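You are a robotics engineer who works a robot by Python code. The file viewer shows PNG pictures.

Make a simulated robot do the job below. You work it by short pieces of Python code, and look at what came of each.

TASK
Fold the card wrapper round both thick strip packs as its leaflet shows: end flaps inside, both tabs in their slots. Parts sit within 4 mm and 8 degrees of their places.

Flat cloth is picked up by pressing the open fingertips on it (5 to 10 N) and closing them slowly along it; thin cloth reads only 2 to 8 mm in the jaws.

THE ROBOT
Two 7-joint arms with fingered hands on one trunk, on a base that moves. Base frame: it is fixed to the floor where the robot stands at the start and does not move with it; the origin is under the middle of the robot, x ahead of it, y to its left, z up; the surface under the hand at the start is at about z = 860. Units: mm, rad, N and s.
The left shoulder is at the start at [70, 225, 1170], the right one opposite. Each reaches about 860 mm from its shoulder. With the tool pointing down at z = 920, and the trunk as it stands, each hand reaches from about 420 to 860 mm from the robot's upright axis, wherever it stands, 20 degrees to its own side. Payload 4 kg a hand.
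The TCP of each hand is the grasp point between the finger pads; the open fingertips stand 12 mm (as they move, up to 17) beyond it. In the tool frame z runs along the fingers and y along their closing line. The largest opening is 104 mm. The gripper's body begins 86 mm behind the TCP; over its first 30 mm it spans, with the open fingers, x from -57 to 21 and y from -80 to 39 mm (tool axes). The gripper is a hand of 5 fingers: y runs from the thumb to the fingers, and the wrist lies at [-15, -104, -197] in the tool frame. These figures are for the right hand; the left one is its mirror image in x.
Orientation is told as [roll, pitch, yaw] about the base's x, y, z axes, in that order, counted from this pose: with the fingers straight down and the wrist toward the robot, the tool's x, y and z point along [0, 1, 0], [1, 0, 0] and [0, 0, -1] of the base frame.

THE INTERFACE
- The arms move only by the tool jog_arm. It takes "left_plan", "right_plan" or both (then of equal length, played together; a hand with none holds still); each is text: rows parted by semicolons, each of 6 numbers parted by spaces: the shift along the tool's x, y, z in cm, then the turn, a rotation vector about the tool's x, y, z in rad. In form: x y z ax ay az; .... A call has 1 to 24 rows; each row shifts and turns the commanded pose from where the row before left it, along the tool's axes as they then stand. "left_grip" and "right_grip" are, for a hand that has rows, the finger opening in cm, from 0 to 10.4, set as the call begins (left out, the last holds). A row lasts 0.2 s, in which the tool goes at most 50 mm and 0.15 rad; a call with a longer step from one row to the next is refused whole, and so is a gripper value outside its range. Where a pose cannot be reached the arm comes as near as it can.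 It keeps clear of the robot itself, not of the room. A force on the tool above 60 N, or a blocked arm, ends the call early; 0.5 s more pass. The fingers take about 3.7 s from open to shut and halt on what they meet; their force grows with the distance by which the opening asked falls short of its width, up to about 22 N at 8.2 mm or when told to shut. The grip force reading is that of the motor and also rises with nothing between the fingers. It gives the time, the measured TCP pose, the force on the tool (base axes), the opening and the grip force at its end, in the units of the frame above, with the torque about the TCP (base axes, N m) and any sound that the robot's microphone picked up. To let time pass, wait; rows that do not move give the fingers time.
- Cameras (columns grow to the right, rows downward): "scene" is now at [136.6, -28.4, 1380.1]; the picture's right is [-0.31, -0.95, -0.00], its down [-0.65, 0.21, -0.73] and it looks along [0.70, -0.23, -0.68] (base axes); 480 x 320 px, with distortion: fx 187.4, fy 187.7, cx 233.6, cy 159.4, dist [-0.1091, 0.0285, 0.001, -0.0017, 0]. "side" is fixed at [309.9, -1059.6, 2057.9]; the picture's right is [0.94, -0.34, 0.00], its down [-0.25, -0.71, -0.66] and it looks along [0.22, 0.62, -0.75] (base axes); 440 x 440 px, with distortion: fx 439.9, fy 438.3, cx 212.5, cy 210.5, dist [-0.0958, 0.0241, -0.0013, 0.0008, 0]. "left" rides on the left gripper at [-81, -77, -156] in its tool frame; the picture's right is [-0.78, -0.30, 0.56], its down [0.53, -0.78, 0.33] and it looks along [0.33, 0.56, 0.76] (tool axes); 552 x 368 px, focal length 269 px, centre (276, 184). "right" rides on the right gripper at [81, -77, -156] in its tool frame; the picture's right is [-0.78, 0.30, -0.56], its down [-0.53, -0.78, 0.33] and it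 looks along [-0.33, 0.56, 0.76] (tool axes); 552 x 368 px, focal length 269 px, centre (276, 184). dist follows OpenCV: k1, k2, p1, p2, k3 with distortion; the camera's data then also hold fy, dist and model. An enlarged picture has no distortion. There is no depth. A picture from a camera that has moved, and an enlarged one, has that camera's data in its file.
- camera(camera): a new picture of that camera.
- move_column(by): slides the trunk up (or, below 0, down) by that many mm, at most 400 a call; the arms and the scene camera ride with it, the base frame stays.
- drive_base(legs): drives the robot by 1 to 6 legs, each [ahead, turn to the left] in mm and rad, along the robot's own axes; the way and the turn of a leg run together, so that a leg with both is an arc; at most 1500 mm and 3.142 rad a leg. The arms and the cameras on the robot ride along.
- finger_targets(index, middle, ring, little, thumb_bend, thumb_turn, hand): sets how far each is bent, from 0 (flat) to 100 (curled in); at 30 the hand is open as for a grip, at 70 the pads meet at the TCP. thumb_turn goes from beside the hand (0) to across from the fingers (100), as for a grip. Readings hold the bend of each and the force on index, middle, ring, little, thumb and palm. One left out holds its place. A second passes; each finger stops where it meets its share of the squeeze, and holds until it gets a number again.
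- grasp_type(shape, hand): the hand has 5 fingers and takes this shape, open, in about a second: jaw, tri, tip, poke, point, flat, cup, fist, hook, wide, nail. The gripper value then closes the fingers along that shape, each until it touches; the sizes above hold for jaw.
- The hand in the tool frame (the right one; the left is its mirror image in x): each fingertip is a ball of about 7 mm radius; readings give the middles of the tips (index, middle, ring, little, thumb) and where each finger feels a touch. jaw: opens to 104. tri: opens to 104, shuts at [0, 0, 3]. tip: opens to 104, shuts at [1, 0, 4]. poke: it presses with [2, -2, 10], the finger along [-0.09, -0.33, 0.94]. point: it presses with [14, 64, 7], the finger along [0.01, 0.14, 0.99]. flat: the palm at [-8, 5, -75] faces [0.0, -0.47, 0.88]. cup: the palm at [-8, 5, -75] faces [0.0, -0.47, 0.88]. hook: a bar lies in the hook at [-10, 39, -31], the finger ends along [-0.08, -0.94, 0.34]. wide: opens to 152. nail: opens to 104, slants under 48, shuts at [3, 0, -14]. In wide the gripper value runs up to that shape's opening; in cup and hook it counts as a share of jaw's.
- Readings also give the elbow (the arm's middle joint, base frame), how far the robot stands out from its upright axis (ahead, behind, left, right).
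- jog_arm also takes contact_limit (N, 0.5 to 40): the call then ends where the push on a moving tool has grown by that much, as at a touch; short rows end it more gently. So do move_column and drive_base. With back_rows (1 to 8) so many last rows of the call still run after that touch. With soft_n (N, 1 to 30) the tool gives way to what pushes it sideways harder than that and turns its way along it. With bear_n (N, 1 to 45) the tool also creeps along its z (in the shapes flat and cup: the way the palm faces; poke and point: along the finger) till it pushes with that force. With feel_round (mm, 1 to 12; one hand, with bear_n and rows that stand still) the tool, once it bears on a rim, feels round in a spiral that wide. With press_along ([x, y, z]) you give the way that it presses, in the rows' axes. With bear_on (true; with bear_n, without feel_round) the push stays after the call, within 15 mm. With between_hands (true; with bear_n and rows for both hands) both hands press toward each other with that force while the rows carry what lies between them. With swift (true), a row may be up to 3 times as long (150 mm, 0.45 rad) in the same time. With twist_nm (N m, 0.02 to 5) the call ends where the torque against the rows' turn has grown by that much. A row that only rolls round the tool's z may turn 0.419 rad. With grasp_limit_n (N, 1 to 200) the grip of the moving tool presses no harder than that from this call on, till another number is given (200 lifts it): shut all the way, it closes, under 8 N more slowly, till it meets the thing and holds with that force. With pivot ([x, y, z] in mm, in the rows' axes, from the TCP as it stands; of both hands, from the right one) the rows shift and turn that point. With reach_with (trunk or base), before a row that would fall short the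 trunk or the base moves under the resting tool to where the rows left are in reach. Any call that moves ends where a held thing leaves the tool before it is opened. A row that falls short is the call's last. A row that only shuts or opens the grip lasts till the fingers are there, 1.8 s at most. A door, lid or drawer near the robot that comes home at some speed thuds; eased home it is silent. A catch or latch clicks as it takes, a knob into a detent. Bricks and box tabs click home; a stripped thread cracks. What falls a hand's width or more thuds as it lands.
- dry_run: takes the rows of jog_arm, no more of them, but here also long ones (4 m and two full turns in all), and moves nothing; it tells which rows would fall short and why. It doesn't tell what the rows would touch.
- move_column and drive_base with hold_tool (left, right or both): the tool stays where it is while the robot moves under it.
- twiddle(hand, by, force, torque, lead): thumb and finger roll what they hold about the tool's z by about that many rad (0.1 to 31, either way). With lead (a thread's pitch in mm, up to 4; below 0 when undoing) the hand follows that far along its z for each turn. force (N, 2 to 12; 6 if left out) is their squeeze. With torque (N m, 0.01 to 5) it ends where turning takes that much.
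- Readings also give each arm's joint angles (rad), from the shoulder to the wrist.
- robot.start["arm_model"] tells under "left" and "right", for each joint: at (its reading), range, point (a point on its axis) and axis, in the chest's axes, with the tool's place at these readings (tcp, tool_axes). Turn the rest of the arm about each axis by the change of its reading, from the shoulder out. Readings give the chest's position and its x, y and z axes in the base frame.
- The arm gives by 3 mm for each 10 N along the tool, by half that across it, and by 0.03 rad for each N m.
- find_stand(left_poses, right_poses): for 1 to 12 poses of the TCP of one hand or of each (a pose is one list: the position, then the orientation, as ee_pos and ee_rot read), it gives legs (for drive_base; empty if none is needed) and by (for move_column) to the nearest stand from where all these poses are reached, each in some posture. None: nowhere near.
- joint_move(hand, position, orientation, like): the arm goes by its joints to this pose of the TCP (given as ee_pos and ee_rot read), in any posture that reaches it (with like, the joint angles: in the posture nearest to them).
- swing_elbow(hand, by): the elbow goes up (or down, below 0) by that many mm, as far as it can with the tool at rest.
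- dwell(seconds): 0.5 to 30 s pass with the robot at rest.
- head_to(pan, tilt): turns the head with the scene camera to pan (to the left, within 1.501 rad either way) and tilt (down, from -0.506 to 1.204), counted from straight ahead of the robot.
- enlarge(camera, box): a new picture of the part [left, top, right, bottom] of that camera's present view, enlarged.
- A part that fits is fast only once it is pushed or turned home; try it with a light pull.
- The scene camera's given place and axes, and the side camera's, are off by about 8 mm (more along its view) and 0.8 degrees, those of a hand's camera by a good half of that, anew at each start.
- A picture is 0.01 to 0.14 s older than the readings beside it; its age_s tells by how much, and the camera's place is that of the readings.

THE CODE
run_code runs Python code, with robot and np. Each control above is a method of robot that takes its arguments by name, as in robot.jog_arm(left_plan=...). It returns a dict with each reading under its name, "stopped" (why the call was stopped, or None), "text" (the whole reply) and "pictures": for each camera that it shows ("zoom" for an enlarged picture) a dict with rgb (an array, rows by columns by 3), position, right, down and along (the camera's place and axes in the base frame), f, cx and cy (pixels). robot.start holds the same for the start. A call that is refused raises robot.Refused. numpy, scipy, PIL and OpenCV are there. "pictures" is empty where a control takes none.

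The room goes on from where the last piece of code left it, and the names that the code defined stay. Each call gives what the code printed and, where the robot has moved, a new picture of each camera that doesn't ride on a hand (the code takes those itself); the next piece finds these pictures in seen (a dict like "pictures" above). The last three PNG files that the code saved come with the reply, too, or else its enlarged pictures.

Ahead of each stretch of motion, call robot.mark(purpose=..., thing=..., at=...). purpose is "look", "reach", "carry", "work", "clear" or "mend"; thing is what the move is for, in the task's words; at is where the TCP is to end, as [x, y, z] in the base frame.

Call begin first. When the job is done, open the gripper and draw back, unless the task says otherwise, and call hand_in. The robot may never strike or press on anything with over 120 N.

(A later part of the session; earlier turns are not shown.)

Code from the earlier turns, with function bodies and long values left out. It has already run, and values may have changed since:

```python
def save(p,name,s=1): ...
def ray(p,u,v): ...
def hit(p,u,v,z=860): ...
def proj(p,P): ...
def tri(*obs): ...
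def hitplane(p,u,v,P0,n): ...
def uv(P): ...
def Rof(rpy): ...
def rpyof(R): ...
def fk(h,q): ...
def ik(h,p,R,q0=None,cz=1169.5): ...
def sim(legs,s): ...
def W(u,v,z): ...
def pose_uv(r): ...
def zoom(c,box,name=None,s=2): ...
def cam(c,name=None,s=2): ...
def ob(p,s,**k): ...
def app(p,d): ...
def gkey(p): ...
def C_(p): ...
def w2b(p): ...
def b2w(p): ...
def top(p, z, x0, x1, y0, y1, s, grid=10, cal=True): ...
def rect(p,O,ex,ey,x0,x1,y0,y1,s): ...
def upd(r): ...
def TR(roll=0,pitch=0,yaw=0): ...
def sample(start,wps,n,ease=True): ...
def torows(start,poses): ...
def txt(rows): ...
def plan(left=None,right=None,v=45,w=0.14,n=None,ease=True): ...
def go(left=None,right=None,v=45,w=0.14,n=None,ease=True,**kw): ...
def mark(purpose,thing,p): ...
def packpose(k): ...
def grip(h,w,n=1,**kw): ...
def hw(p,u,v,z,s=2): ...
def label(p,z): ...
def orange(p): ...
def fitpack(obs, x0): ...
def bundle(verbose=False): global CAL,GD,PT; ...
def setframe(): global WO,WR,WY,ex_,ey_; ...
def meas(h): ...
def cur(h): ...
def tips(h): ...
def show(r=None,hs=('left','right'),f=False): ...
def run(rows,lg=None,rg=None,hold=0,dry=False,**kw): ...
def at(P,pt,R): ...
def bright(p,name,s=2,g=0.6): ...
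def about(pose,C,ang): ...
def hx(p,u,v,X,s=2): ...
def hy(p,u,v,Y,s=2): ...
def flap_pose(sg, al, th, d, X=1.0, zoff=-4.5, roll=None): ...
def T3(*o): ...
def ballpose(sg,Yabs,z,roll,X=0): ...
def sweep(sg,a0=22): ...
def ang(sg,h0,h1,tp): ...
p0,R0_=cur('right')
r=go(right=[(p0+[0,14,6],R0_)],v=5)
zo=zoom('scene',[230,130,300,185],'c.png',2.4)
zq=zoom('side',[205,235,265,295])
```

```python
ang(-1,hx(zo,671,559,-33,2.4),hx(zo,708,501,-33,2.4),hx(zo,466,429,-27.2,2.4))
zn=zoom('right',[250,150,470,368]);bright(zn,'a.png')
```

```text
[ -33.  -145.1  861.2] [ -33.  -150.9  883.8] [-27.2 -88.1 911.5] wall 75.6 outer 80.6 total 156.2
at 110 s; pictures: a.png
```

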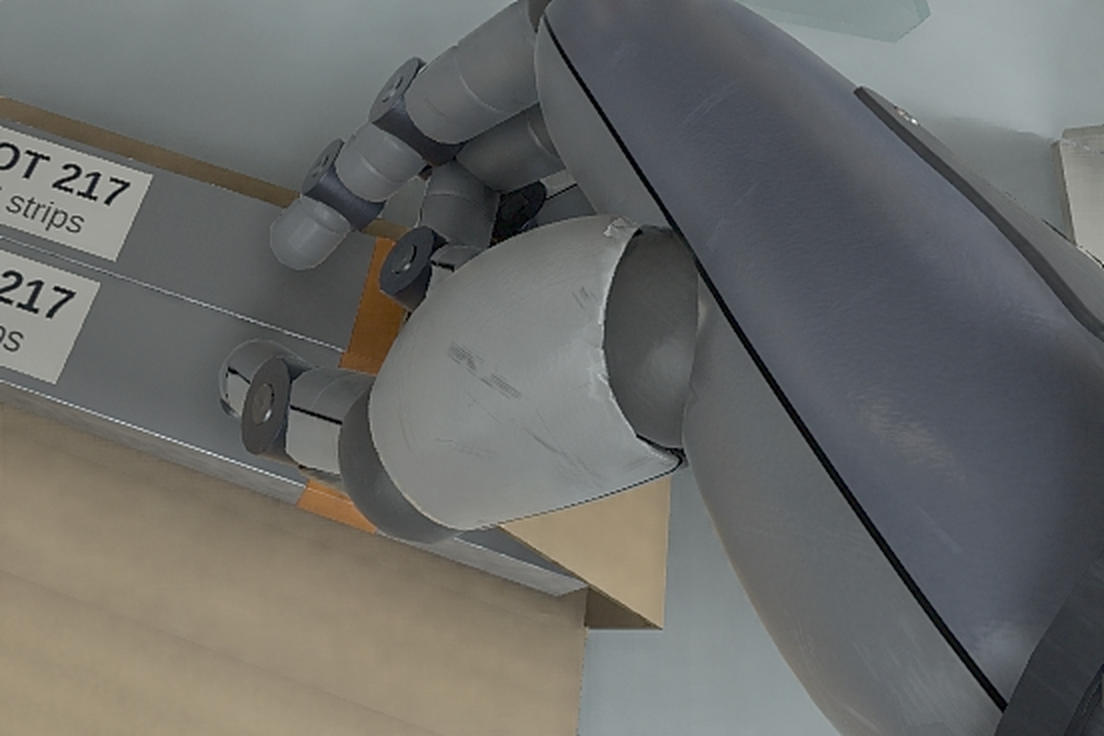

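```python
mark('reach','left end flap of the wrapper',[0,228,857])
r=upd(robot.grasp_type(shape='nail',hand='left'));show(r,['left'],f=True)
zg=zoom('side',[225,300,305,380]);save(top(zg,861.5,-170,60,60,260,5),'a.png')
L10=cam('left');save(top(L10,861.5,-100,70,60,260,5),'b.png')
zh=zoom('scene',[170,170,310,225]);save(top(zh,860,-180,-60,-200,200,3.4),'c.png')
```

```text
t 110.7 stopped None {}
left p [  1.8 222.5 911.5] cmd [  0.7 222.4 911.6] rpy [-0.001  0.003  0.003] F [1.18 0.25 0.1 ] T [-0.01  0.02  0.03] w 98.1 gf 0.0 [0.0, 0.1, 0.0, 0.0, 0.1, 0.1] q [1.503, 1.021, -1.691, 2.051, -2.311, 1.208, -1.829]
  tips tool [[0.0, 57.4, 3.6], [9.2, -5.0, -43.1], [24.6, -6.9, -53.0], [37.2, -9.4, -57.2], [-0.8, -57.5, 1.8]] bend [31.0, 91.0, 93.0, 93.0, 33.0, 98.0] 
  tips w [[59.2, 222.7, 907.7], [-3.1, 231.7, 954.6], [-5.0, 247.1, 964.5], [-7.5, 259.7, 968.7], [-55.7, 221.5, 909.9]] elbow [-244.55  509.27 1152.1 ]
at 111 s; pictures: scene, side, a.png, b.png, c.png
```

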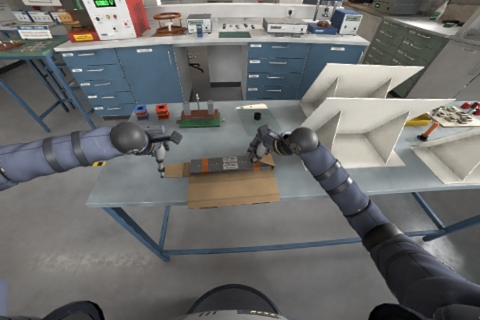

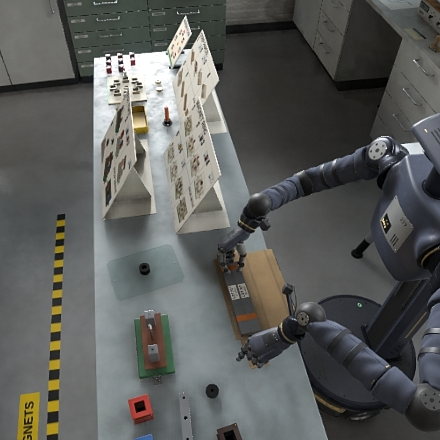

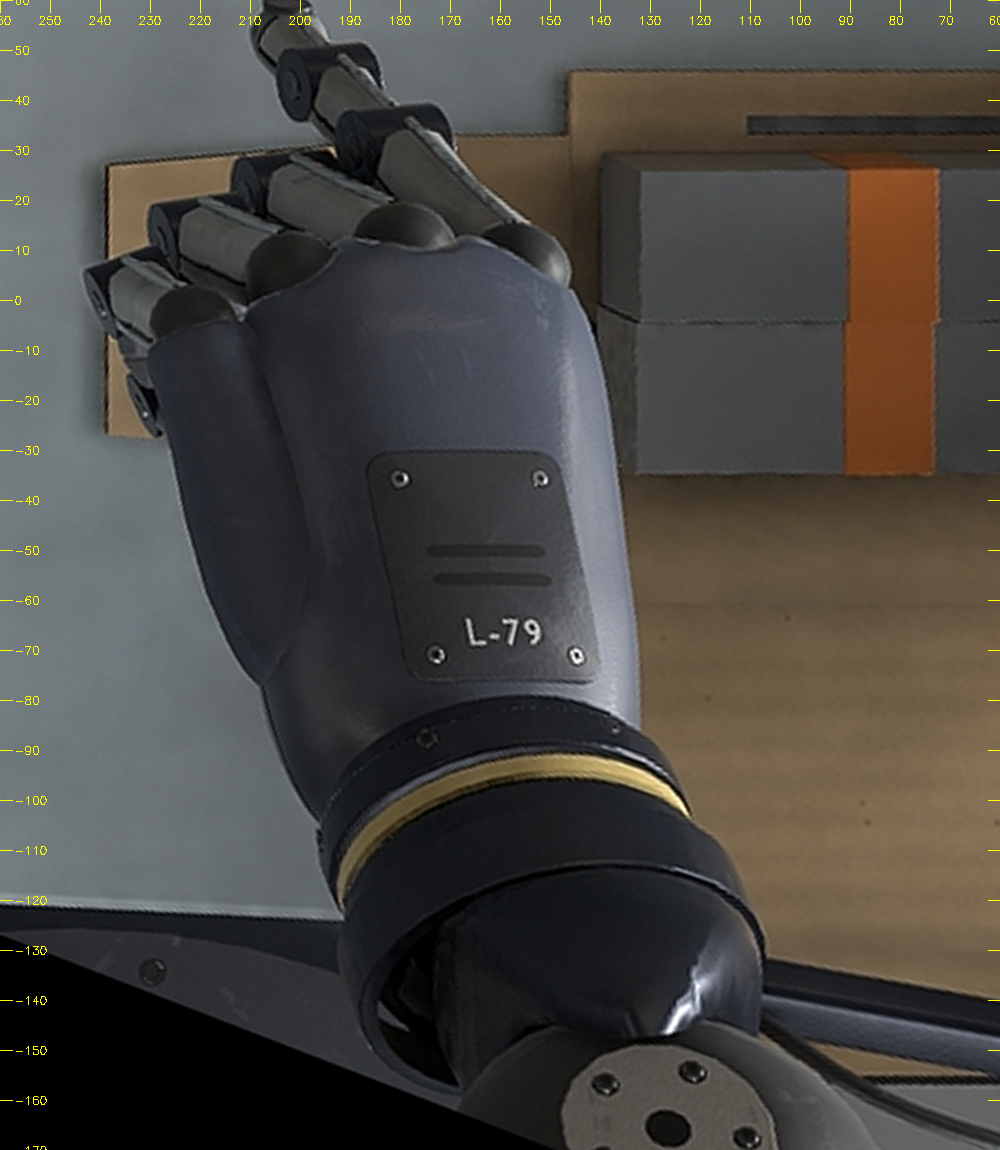

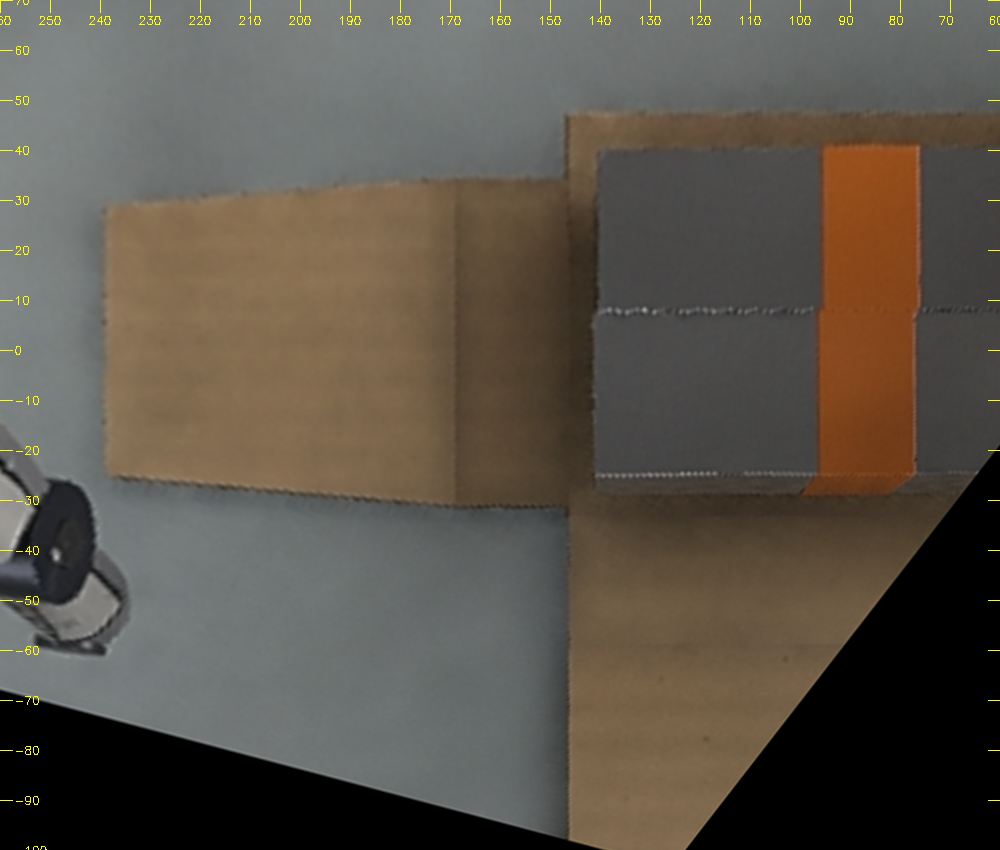

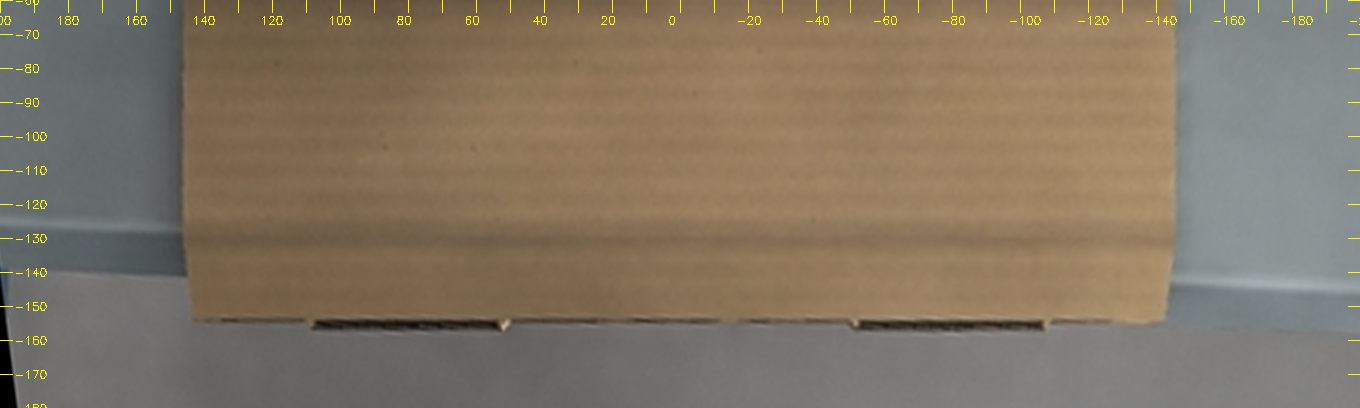

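```python
Lw=[([0.3,226,885],TR()),([0.3,227.5,863.5],TR())]
Rw=[([-6,-48,920],TR(0.42)),([-70,-36,928],TR(0.2,-0.14)),([-135,-30,905],TR(0,-0.3))]
go(Lw,Rw,n=11,dry=True)
r=go(Lw,Rw,n=11,lg=54,rg=46);show(r)
r=run({'left':np.zeros((5,6))},bear_n=3);show(r,['left'],f=True)
zn=zoom('left',[150,150,330,320]);bright(zn,'a.png');zo=zoom('scene',[140,145,210,195],'c.png',2.4)
```

```text
every row is in reach
left fingertips at the last pose, as now bent (base frame): [[549.0, -661.0, 860.0], [609.0, -677.0, 907.0], [610.0, -694.0, 917.0], [610.0, -705.0, 922.0], [664.0, -675.0, 861.0]]
right fingertips at the last pose, as now bent (base frame): [[756.0, -427.0, 905.0], [791.0, -423.0, 949.0], [798.0, -407.0, 955.0], [803.0, -396.0, 961.0], [787.0, -431.0, 897.0]]
t 113.4 stopped None {}
left p [  1.8 227.6 862.9] cmd [  0.7 227.5 863.3] rpy [-0.001  0.003  0.003] F [0.57 0.27 0.2 ] T [-0.02  0.01  0.02] w 53.3 gf 0.0 [0.1, 0.0, 0.0, 0.0, 0.0, 0.0] q [1.403, 1.011, -1.728, 2.011, -2.428, 1.133, -1.78]
right p [-133.1  -30.8  906.3] cmd [-134.4  -30.2  905.4] rpy [ 0.005 -0.301 -0.003] F [0.45 0.46 0.4 ] T [-0.04  0.02  0.01] w 45.8 gf 0.1 [0.1, 0.0, 0.0, 0.0, 0.0, 0.1] q [0.627, 0.403, -1.161, 2.358, -0.108, -1.782, 1.1]
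t 114.6 stopped None {'left_mean force': [0.0, 0.25, 0.53], 'left_touch': [[-2.9, 32.0, -0.9], None, None, None, None], 'right_mean force': [0.18, -0.01, 0.07]}
left p [  2.1 227.3 859.9] cmd [  2.1 227.3 859.9] rpy [-0.001 -0.001  0.003] F [-0.45  0.35  1.3 ] T [-0.07 -0.06  0.01] w 53.7 gf 0.1 [2.1, 0.1, 0.0, 0.0, 0.0, 0.0] q [1.393, 1.009, -1.73, 2.007, -2.445, 1.124, -1.773]
  tips tool [[0.1, 33.8, -10.4], [8.4, -4.3, -47.0], [25.6, -7.1, -54.9], [36.5, -7.9, -62.8], [0.2, -34.4, -10.5]] bend [55.0, 93.0, 95.0, 96.0, 38.0, 100.0] 
  tips w [[35.9, 227.5, 870.3], [-2.3, 235.7, 906.9], [-5.1, 252.9, 914.8], [-5.9, 263.8, 922.7], [-32.3, 227.4, 870.4]] elbow [-245.23  504.96 1132.2 ]
  touch w [[34.1, 224.5, 860.8], None, None, None, None]
at 115 s; pictures: scene, side, a.png, c.png
```

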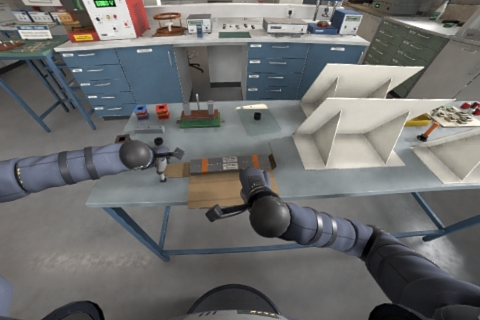

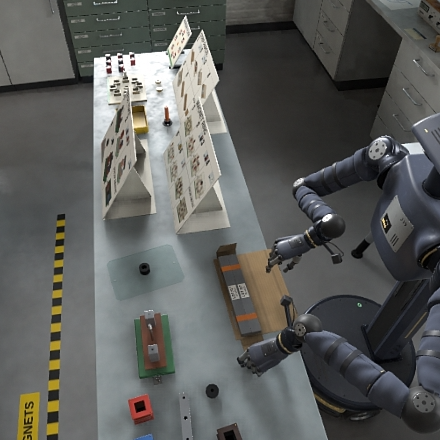

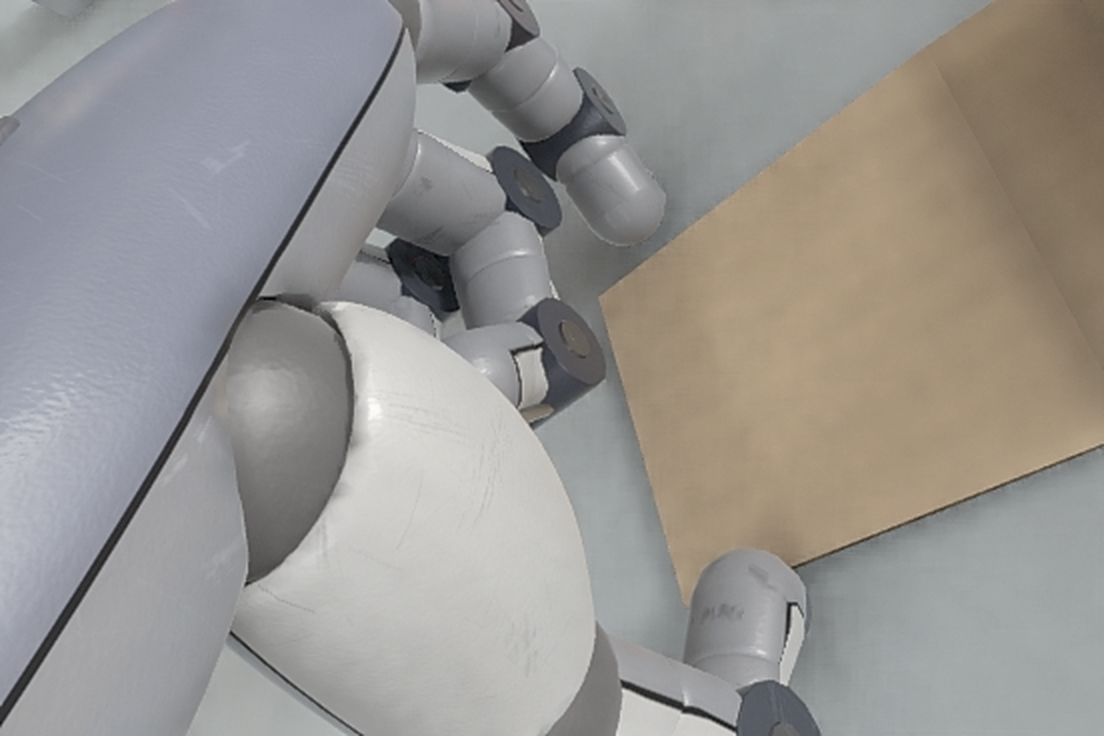

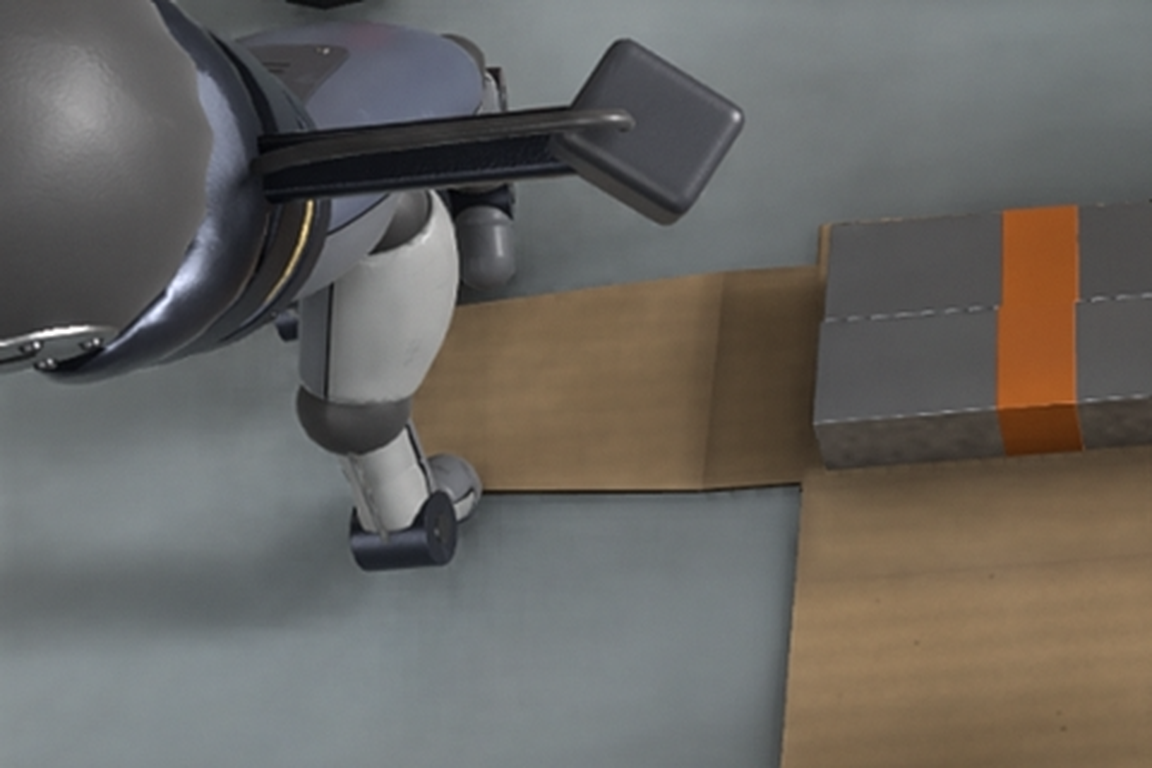

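```python
r=go(left=[([1.0,227.3,857.4],TR(0,-0.003))],n=1);show(r,['left'])
r=go(left=[([1.0,227.3,855.6],TR(0,-0.003))],n=1,lg=30,grasp_limit_n=11,hold=4);show(r,['left'],f=True)
zn=zoom('left',[150,150,330,320]);bright(zn,'b.png')
if r['left_grasp_force']>8 and 47<r['left_grip_width']<54:
    X0=float(np.clip(meas('left')[0][0],0,2));d0=meas('left')[0][1]-168.7
    up=[flap_pose(1,0.55*t,t,d0,X0) for t in (0.03,0.07,0.12,0.18,0.24,0.30,0.36,0.42,0.48,0.54,0.6,0.66,0.71,0.74)]
    mark('work','left end flap: raise it',up[-1][0])
    r=run({'left':torows(cur('left'),up)});show(r,['left'],f=True)
    if not r['stopped']:
        dn=[flap_pose(1,0.55*t,t,d0,X0) for t in (0.71,0.64,0.56,0.48,0.40,0.33,0.29)]
        r=run({'left':torows(cur('left'),dn)});show(r,['left'],f=True)
    zn=zoom('left',[130,100,460,320]);bright(zn,'a.png');zo=zoom('scene',[140,135,210,190],'c.png',2.4)
```

```text
t 115.3 stopped None {'left_touch': [[-3.4, 33.8, -1.7], None, None, None, [4.0, -31.3, -1.2]]}
left p [  1.8 227.1 859.5] cmd [  1.  227.3 857.4] rpy [ 0.    -0.003  0.002] F [1.39 0.98 5.3 ] T [-0.04 -0.11  0.02] w 53.3 gf 0.0 [4.2, 0.1, 0.0, 0.0, 1.5, 0.0] q [1.389, 1.011, -1.73, 2.009, -2.452, 1.124, -1.768]
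  touch w [[35.6, 223.8, 861.3], None, None, None, [-29.5, 231.1, 860.6]]
t 116.6 stopped None {'left_mean force': [0.68, -0.64, 7.24], 'left_touch': [[3.3, 28.3, -6.6], None, None, None, [-3.7, -27.6, -4.5]], 'right_mean force': [-0.15, -0.3, -0.06]}
left p [  0.5 226.9 854.5] cmd [  1.  227.3 855.6] rpy [ 0.  0. -0.] F [-0.63  0.22  6.7 ] T [ 0.01 -0.01 -0.03] w 50.7 gf 11.2 [10.2, 0.1, 0.0, 0.0, 11.2, 0.1] q [1.386, 1.011, -1.731, 2.009, -2.452, 1.122, -1.768]
  tips tool [[-1.3, 31.1, -11.9], [9.3, -4.6, -55.1], [25.4, -6.8, -63.2], [35.8, -6.7, -69.1], [0.3, -32.0, -13.7]] bend [59.0, 99.0, 100.0, 100.0, 38.0, 100.0] 
  tips w [[31.6, 225.6, 866.4], [-4.1, 236.2, 909.6], [-6.3, 252.3, 917.7], [-6.2, 262.7, 923.6], [-31.5, 227.2, 868.2]] elbow [-244.43  504.25 1130.9 ]
  touch w [[28.8, 230.2, 861.1], None, None, None, [-27.1, 223.2, 859.0]]
t 119.9 stopped None {'left_touch': [[3.7, 28.5, -4.1], None, None, None, [-1.0, -28.3, -4.7]]}
left p [ -0.8 211.5 903.3] cmd [  0.5 212.7 905.8] rpy [0.745 0.    0.001] F [-1.43  2.64  0.9 ] T [ 0.   -0.04 -0.05] w 50.9 gf 10.6 [7.7, 0.0, 0.0, 0.0, 8.3, 0.1] q [1.616, 0.515, -1.979, 1.874, -2.384, 1.803, -1.868]
  tips tool [[0.3, 30.5, -11.7], [8.6, -2.1, -59.2], [25.0, -4.8, -64.9], [37.0, -6.6, -69.9], [-0.7, -32.9, -11.6]] bend [59.0, 100.0, 100.0, 100.0, 38.0, 100.0] 
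  tips w [[29.7, 203.8, 912.1], [-2.9, 177.7, 952.6], [-5.6, 185.9, 968.0], [-7.4, 191.3, 979.8], [-33.7, 203.1, 911.4]] elbow [-150.65  369.19 1177.6 ]
  touch w [[27.7, 211.5, 908.8], None, None, None, [-29.1, 207.6, 906.1]]
t 121.6 stopped None {'left_touch': [[4.5, 27.5, -4.7], None, None, None, [-0.8, -27.6, -4.6]]}
left p [  0.7 225.4 874. ] cmd [  0.5 225.2 876.9] rpy [ 0.295  0.    -0.005] F [-0.68  3.04  1.  ] T [-0.03  0.05 -0.01] w 50.9 gf 11.3 [8.3, 0.0, 0.0, 0.0, 8.7, 0.0] q [1.557, 0.829, -1.887, 2.0, -2.428, 1.408, -1.777]
  tips tool [[-0.8, 31.6, -11.2], [8.6, -2.1, -59.2], [25.0, -4.8, -64.9], [37.0, -6.6, -69.9], [0.2, -31.8, -13.4]] bend [59.0, 100.0, 100.0, 100.0, 38.0, 100.0] 
  tips w [[32.3, 221.2, 884.5], [-1.4, 216.4, 933.1], [-4.0, 230.5, 943.4], [-5.8, 240.5, 951.6], [-31.1, 221.9, 886.9]] elbow [-202.17  462.9  1159.4 ]
  touch w [[28.3, 228.2, 879.8], None, None, None, [-26.9, 223.4, 878.2]]
at 122 s; pictures: scene, side, b.png, a.png, c.png
```

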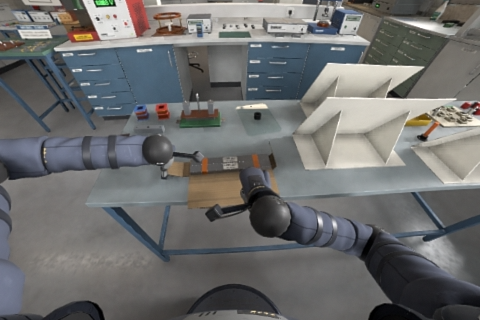

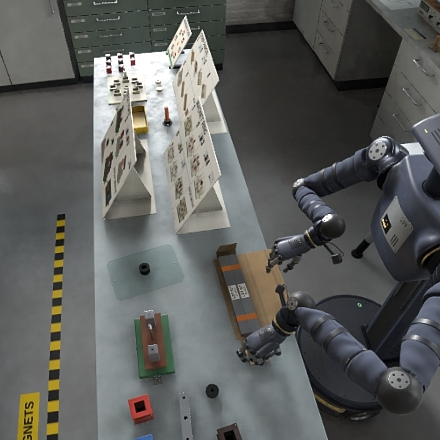

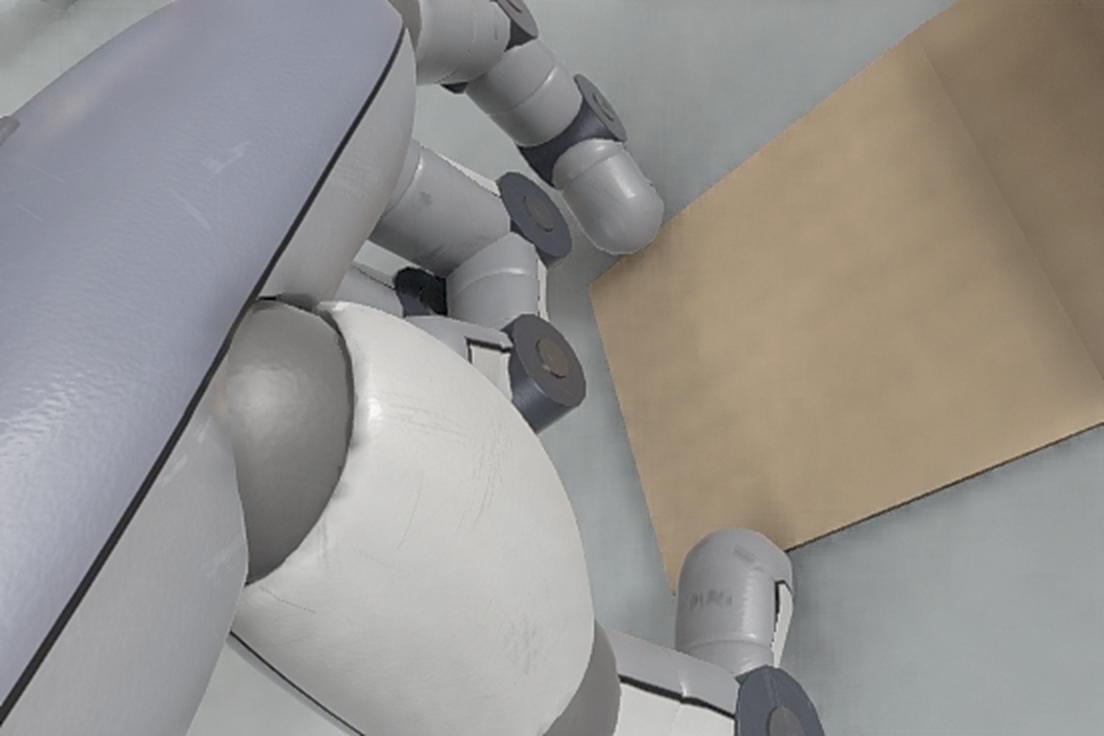

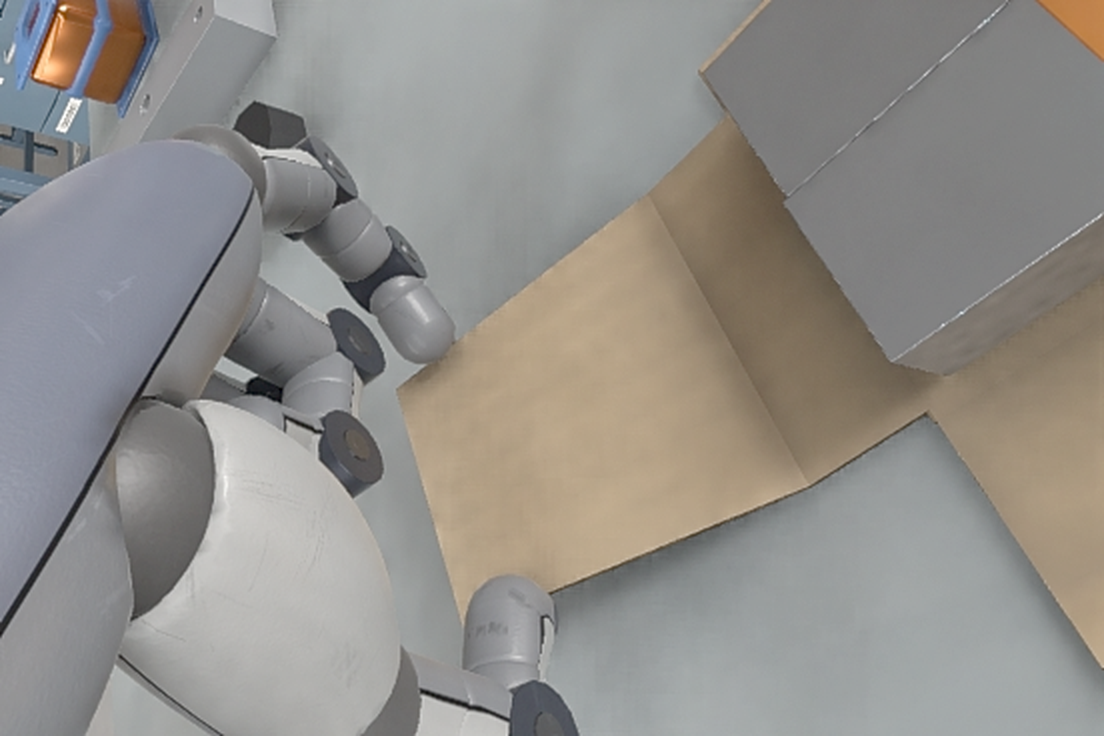

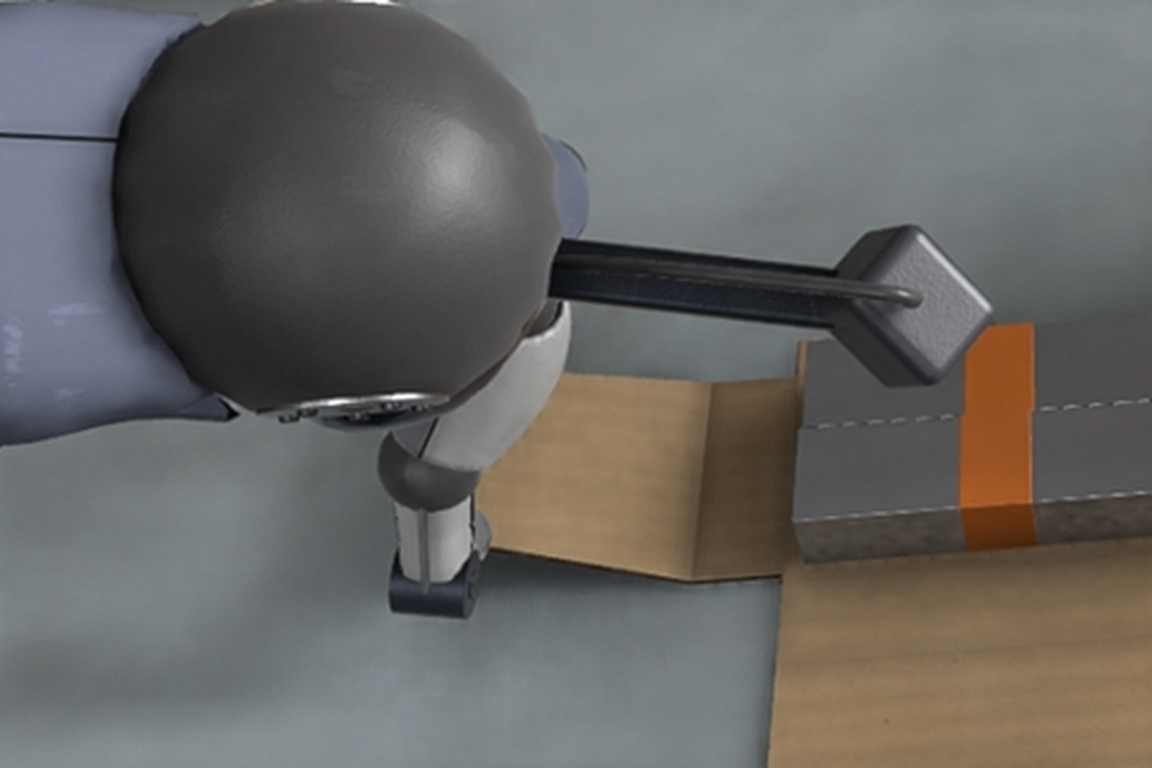

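```python
mark('reach','left end flap: get the fingertips under it',[0.5,224,874])
r=upd(robot.grasp_type(shape='tip',hand='left'));show(r,['left'],f=True)
zn=zoom('left',[130,100,460,320]);bright(zn,'a.png');zo=zoom('scene',[140,135,210,190],'c.png',2.4)
```

```text
t 122.5 stopped None {}
left p [  0.8 224.  873. ] cmd [  0.5 225.2 876.9] rpy [ 0.296  0.    -0.004] F [-0.06  0.5   0.  ] T [-0.01  0.02 -0.02] w 98.4 gf 0.0 [0.1, 0.0, 0.1, 0.0, 0.0, 0.0] q [1.555, 0.827, -1.888, 1.998, -2.429, 1.408, -1.777]
  tips tool [[0.3, 58.1, 3.0], [9.7, -4.4, -47.9], [24.4, -6.3, -58.7], [35.9, -9.2, -63.3], [0.0, -57.3, 1.9]] bend [31.0, 93.0, 98.0, 98.0, 33.0, 98.0] 
  tips w [[58.9, 224.9, 870.2], [-3.6, 219.3, 921.6], [-5.5, 230.2, 936.3], [-8.3, 239.9, 944.0], [-56.5, 224.8, 871.2]] elbow [-200.59  463.19 1160.9 ]
at 122 s; pictures: scene, side, a.png, c.png
```

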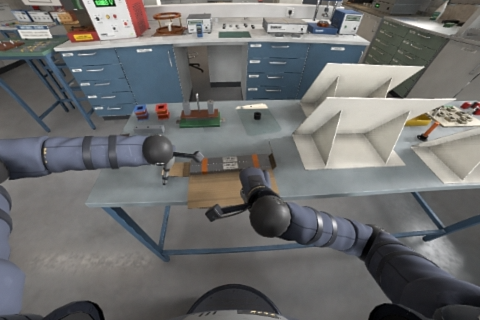

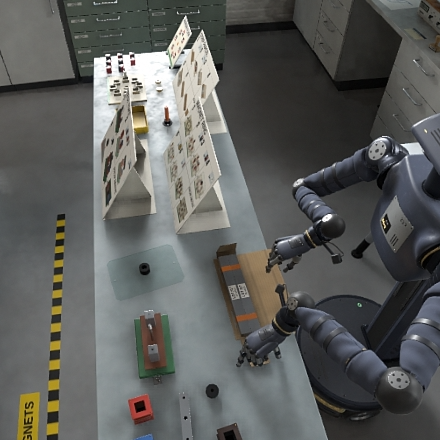

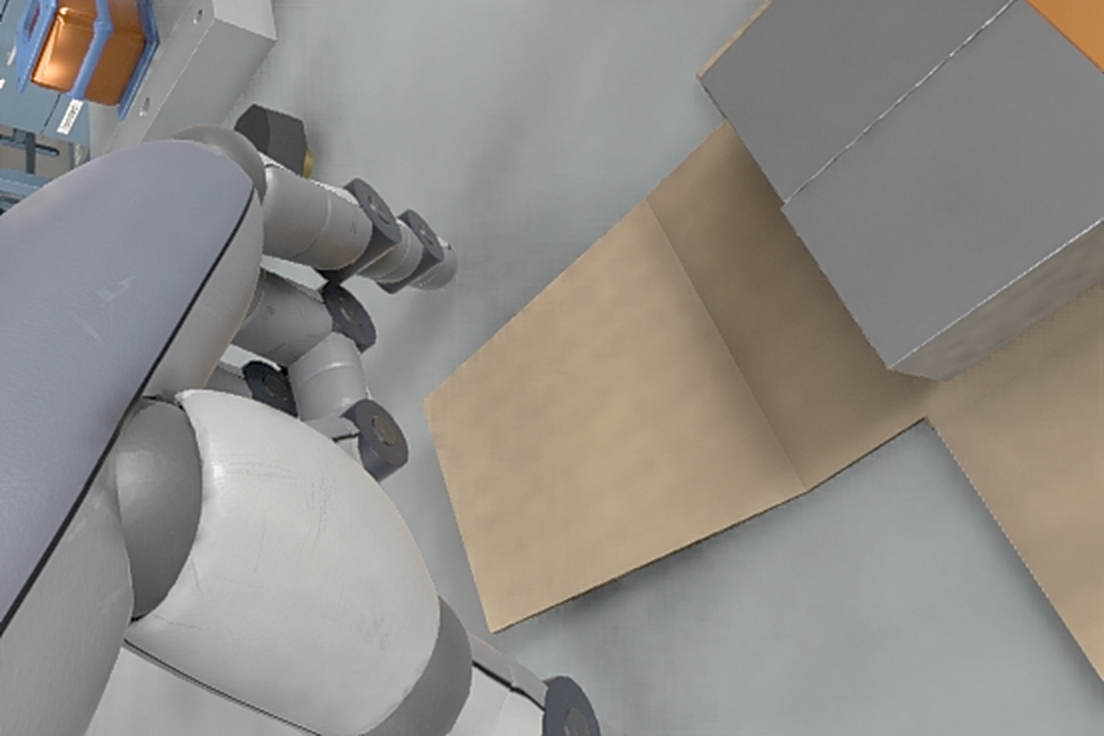

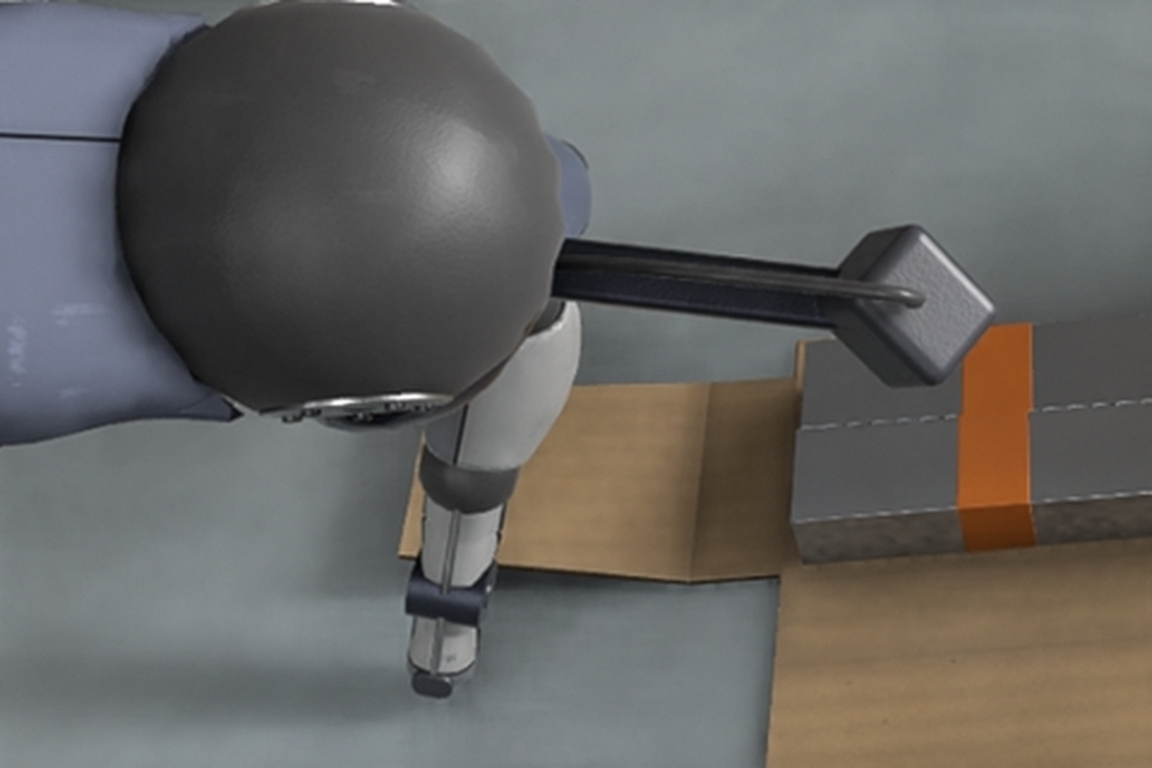

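```python
print('tip near',T3((zn,2,492,631),(zo,2.4,398,555)),hx(zo,398,555,-27,2.4),hx(zn,424,401,28))
print('hinge near',T3((zn,2,805,491),(zo,2.4,690,580)),hx(zo,690,580,-33,2.4))
print('base',T3((zn,2,924,417),(zo,2.4,779,575)),hx(zo,779,575,-33,2.4))
zq=zoom('side',[230,330,285,385]);bright(zq,'b.png',2,0.7)
```

```text
tip near (array([-27.1, 237.1, 873.6]), [0.1, 0.1]) [-27.   237.18 873.33] [ 28.   239.68 870.94]
hinge near (array([-34.1, 168.1, 864. ]), [0.6, 0.6]) [-33.   168.11 861.89]
base (array([-33.8, 146.6, 862.5]), [0.6, 0.6]) [-33.   146.28 861.08]
at 122 s; pictures: b.png
```

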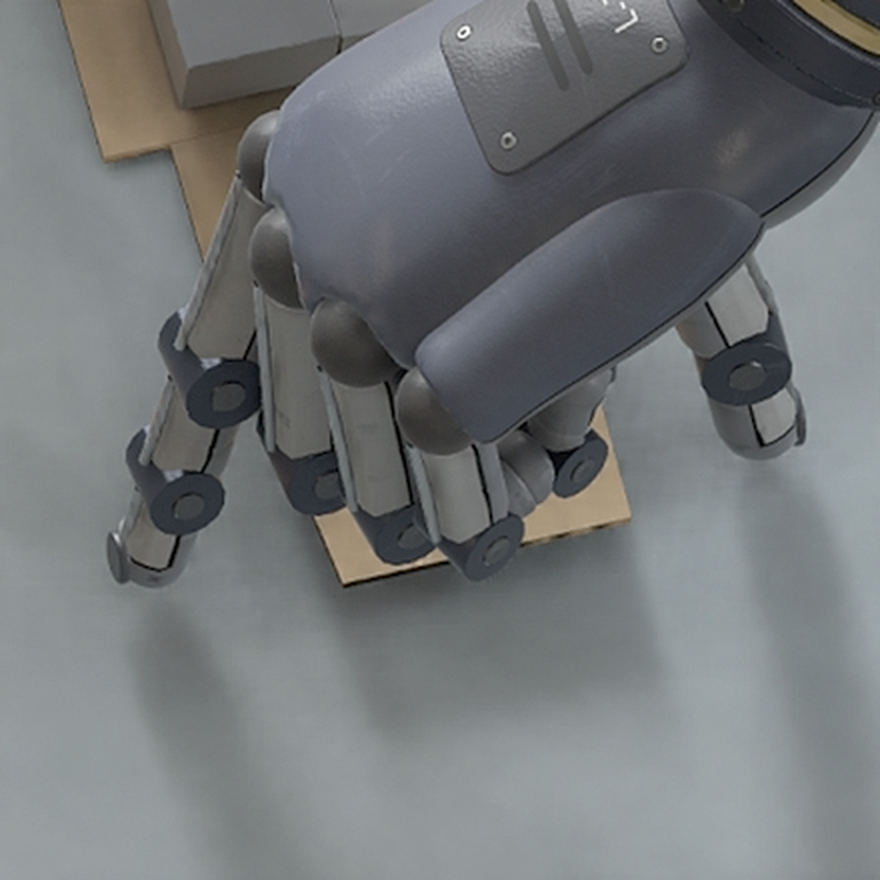

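```python
r=go(left=[([0.3,227.6,875.6],TR())],n=6,lg=62);show(r,['left'],f=True)
r=run({'left':np.zeros((3,6))},bear_n=2.5);show(r,['left'])
r=grip('left',46,grasp_limit_n=7);show(r,['left'],f=True)
zn=zoom('left',[130,100,460,320]);bright(zn,'a.png');zo=zoom('scene',[140,135,210,190],'c.png',2.4)
```

```text
t 124.2 stopped None {'left_touch': [[-2.8, 43.3, 11.9], None, None, None, None]}
left p [ -0.3 226.2 871.5] cmd [  0.1 227.2 874.4] rpy [ 0.007  0.005 -0.003] F [-0.32  0.97  1.2 ] T [-0.01 -0.03  0.01] w 62.9 gf 0.0 [0.4, 0.0, 0.0, 0.0, 0.1, 0.0] q [1.508, 1.009, -1.822, 2.028, -2.396, 1.121, -1.756]
  tips tool [[0.3, 39.6, 4.9], [9.0, -3.6, -47.7], [25.0, -8.0, -56.6], [37.2, -7.4, -62.2], [0.1, -39.5, 2.1]] bend [45.0, 93.0, 95.0, 97.0, 46.0, 100.0] 
  tips w [[39.3, 226.4, 866.4], [-3.6, 234.8, 919.3], [-7.9, 250.8, 928.3], [-7.2, 263.0, 934.0], [-39.8, 226.4, 869.6]] elbow [-241.88  505.57 1153.4 ]
  touch w [[43.0, 223.3, 859.4], None, None, None, None]
t 125.3 stopped None {'left_mean force': [-0.24, -0.07, 2.5], 'left_touch': [[-2.7, 42.2, 11.8], None, None, None, None], 'right_mean force': [-0.08, -0.17, -0.02]}
left p [ -0.  226.5 871.5] cmd [ -0.  226.5 871.5] rpy [ 0.005  0.001 -0.002] F [0.34 0.55 3.9 ] T [ 0.01 -0.14  0.  ] w 65.5 gf 0.0 [4.0, 0.1, 0.0, 0.1, 0.1, 0.0] q [1.506, 1.009, -1.822, 2.028, -2.402, 1.121, -1.752]
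  touch w [[42.2, 223.8, 859.6], None, None, None, None]
t 130.4 stopped None {'left_mean force': [-0.39, -0.18, 4.03], 'left_touch': [[-2.8, 42.7, 11.9], None, None, None, [-3.7, -43.1, 11.8]], 'right_mean force': [-0.11, 0.1, -0.02]}
left p [  0.  226.2 871.2] cmd [ -0.  226.5 871.5] rpy [ 0.005  0.002 -0.002] F [-0.13 -0.62  4.1 ] T [-0.02  0.02  0.01] w 62.9 gf 0.0 [1.9, 0.1, 0.0, 0.0, 2.4, 0.1] q [1.504, 1.009, -1.822, 2.026, -2.4, 1.119, -1.756]
  tips tool [[0.6, 37.4, 3.8], [9.0, -3.6, -47.7], [25.0, -8.0, -56.6], [37.2, -7.4, -62.2], [0.2, -38.9, 3.2]] bend [46.0, 93.0, 95.0, 97.0, 45.0, 100.0] 
  tips w [[37.4, 226.7, 867.3], [-3.5, 235.0, 919.0], [-7.8, 250.9, 927.9], [-7.2, 263.1, 933.6], [-38.9, 226.5, 868.1]] elbow [-242.82  505.86 1150.3 ]
  touch w [[42.7, 223.4, 859.2], None, None, None, [-43.1, 222.7, 859.5]]
at 130 s; pictures: scene, side, a.png, c.png
```

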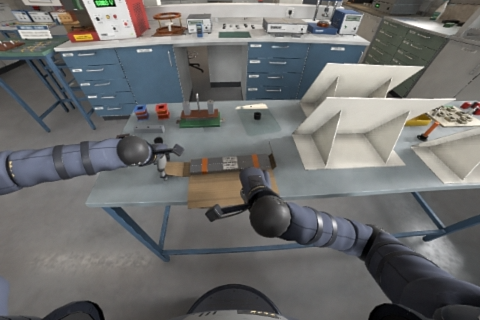

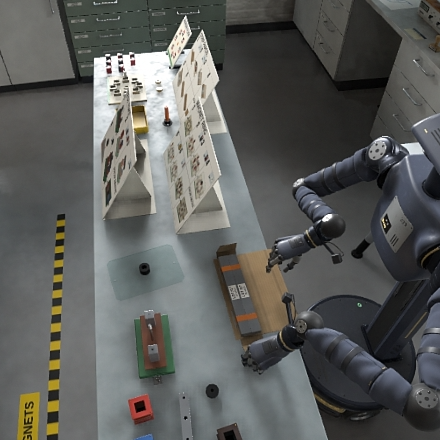

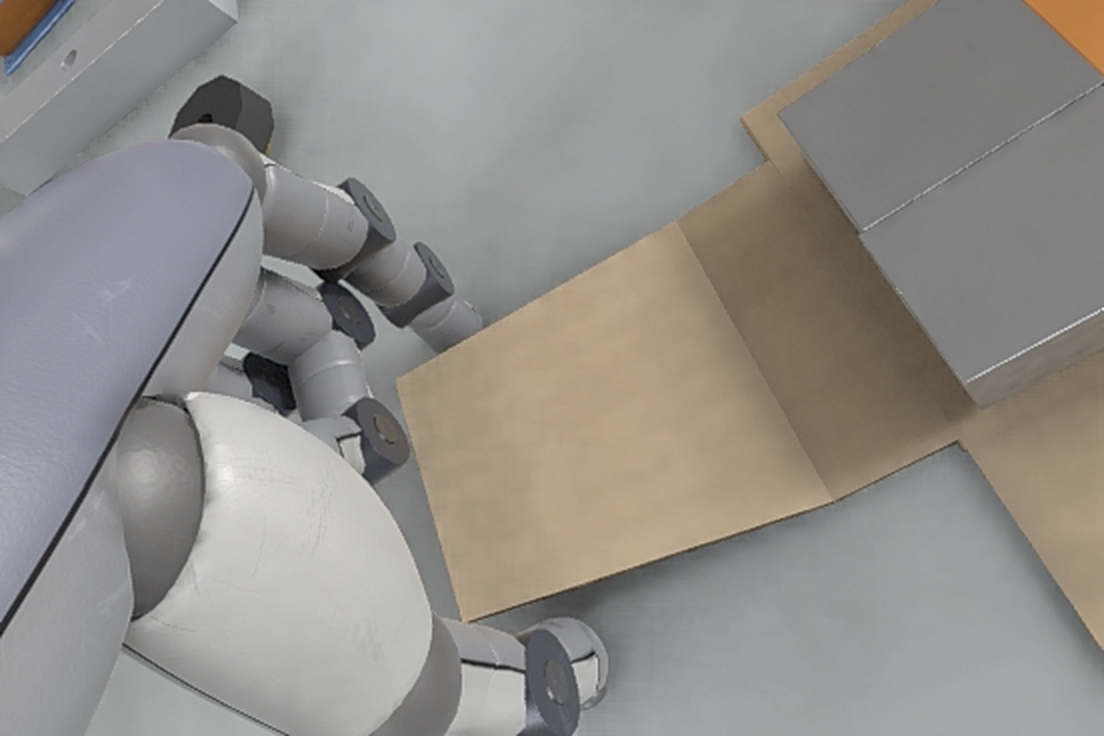

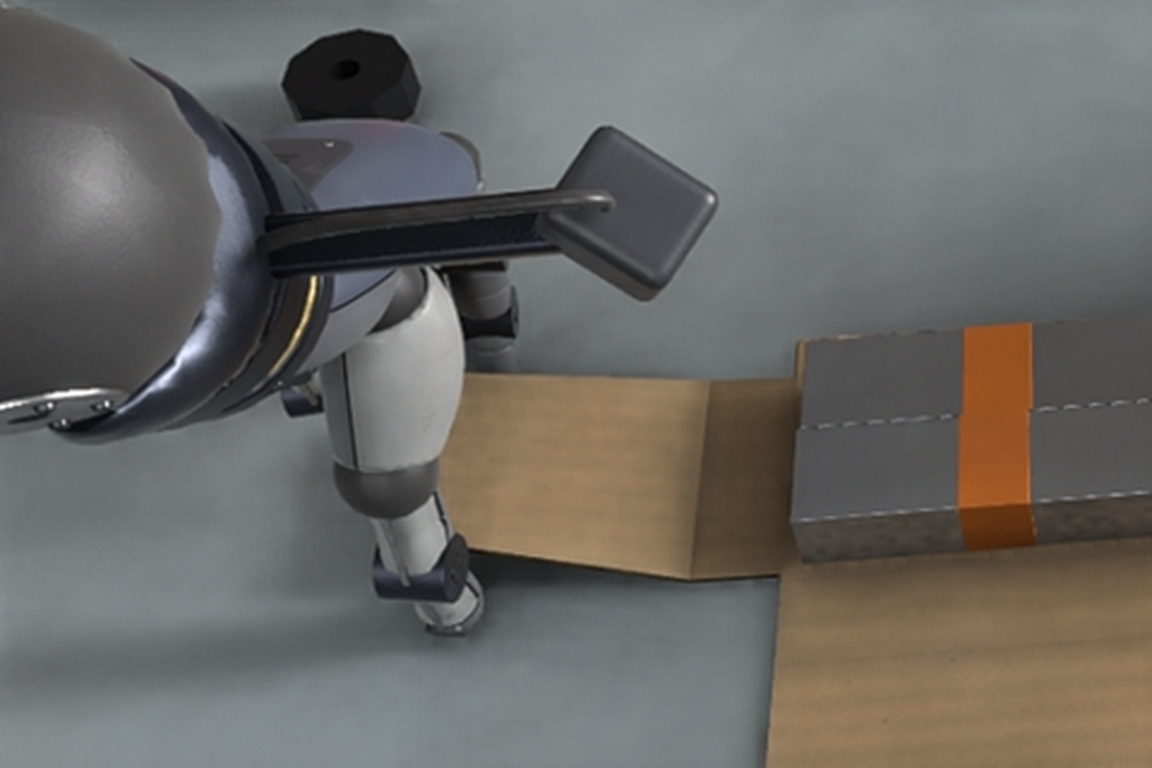

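```python
print(r['text'])
print(hx(zo,470,548,-28.2,2.4),hx(zn,466,620,-27.3),hx(zn,396,381,27),hx(zo,690,577,-33,2.4))
```

```text
t: 130.4
left_ee_pos: [607.3, -667.3, 871.2]
left_ee_rot: [0.005, 0.002, 3.017]
left_wrist_force: [0.2, 0.6, 4.1]
left_mean force: [-0.39, -0.18, 4.03]
left_ft_torque: [0.02, -0.02, 0.01]
left_grip_width: 62.9
left_grasp_force: 0.0
left_shape: tip
left_bend: [46.0, 93.0, 95.0, 97.0, 45.0, 100.0]
left_finger forces: [1.9, 0.1, 0.0, 0.0, 2.4, 0.1]
left_fingertips: [[0.6, 37.4, 3.8], [9.0, -3.6, -47.7], [25.0, -8.0, -56.6], [37.2, -7.4, -62.2], [0.2, -38.9, 3.2]]
left_touch: [[-2.8, 42.7, 11.9], -, -, -, [-3.7, -43.1, 11.8]]
left_joint angles: [1.504, 1.009, -1.822, 2.026, -2.4, 1.119, -1.756]
left_elbow: [814.2, -974.5, 1150.3]
right_ee_pos: [771.0, -428.3, 906.5]
right_ee_rot: [0.007, -0.299, 3.018]
right_wrist_force: [-0.5, 0.8, 0.3]
right_mean force: [-0.11, 0.1, -0.02]
right_ft_torque: [-0.02, 0.0, 0.0]
right_grip_width: 45.8
right_grasp_force: 0.2
right_shape: tip
right_bend: [52.0, 93.0, 95.0, 96.0, 53.0, 100.0]
right_finger forces: [0.0, 0.0, 0.0, 0.0, 0.0, 0.1]
right_fingertips: [[0.2, 29.8, 4.0], [-8.5, -3.6, -47.7], [-25.6, -6.9, -55.4], [-36.0, -9.4, -62.3], [0.4, -31.5, 3.1]]
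right_joint angles: [0.63, 0.4, -1.157, 2.36, -0.101, -1.787, 1.096]
right_elbow: [1006.0, -164.7, 922.7]
left joints allow a turn about the tool's z of: [0.698, -5.236]
trunk travel left (down, up): [-665.0, 275.0]
robot x, y, heading: [1181.1, -555.1, 2.909]
stands out: [591.0, 270.0, 565.0, 411.0]
chest position: [1182.4, -552.9, 1167.9]
chest axes: [[-0.9735, 0.2288, 0.0003], [-0.2288, -0.9735, 0.0001], [0.0003, 0.0001, 1.0]]
head pan, tilt: [0.0, 0.85]
[-28.2  219.1  875.27] [-27.3  235.48 880.3 ] [ 27.   237.46 877.82] [-33.   167.83 862.96]
at 130 s; pictures: none, as the robot has not moved
```

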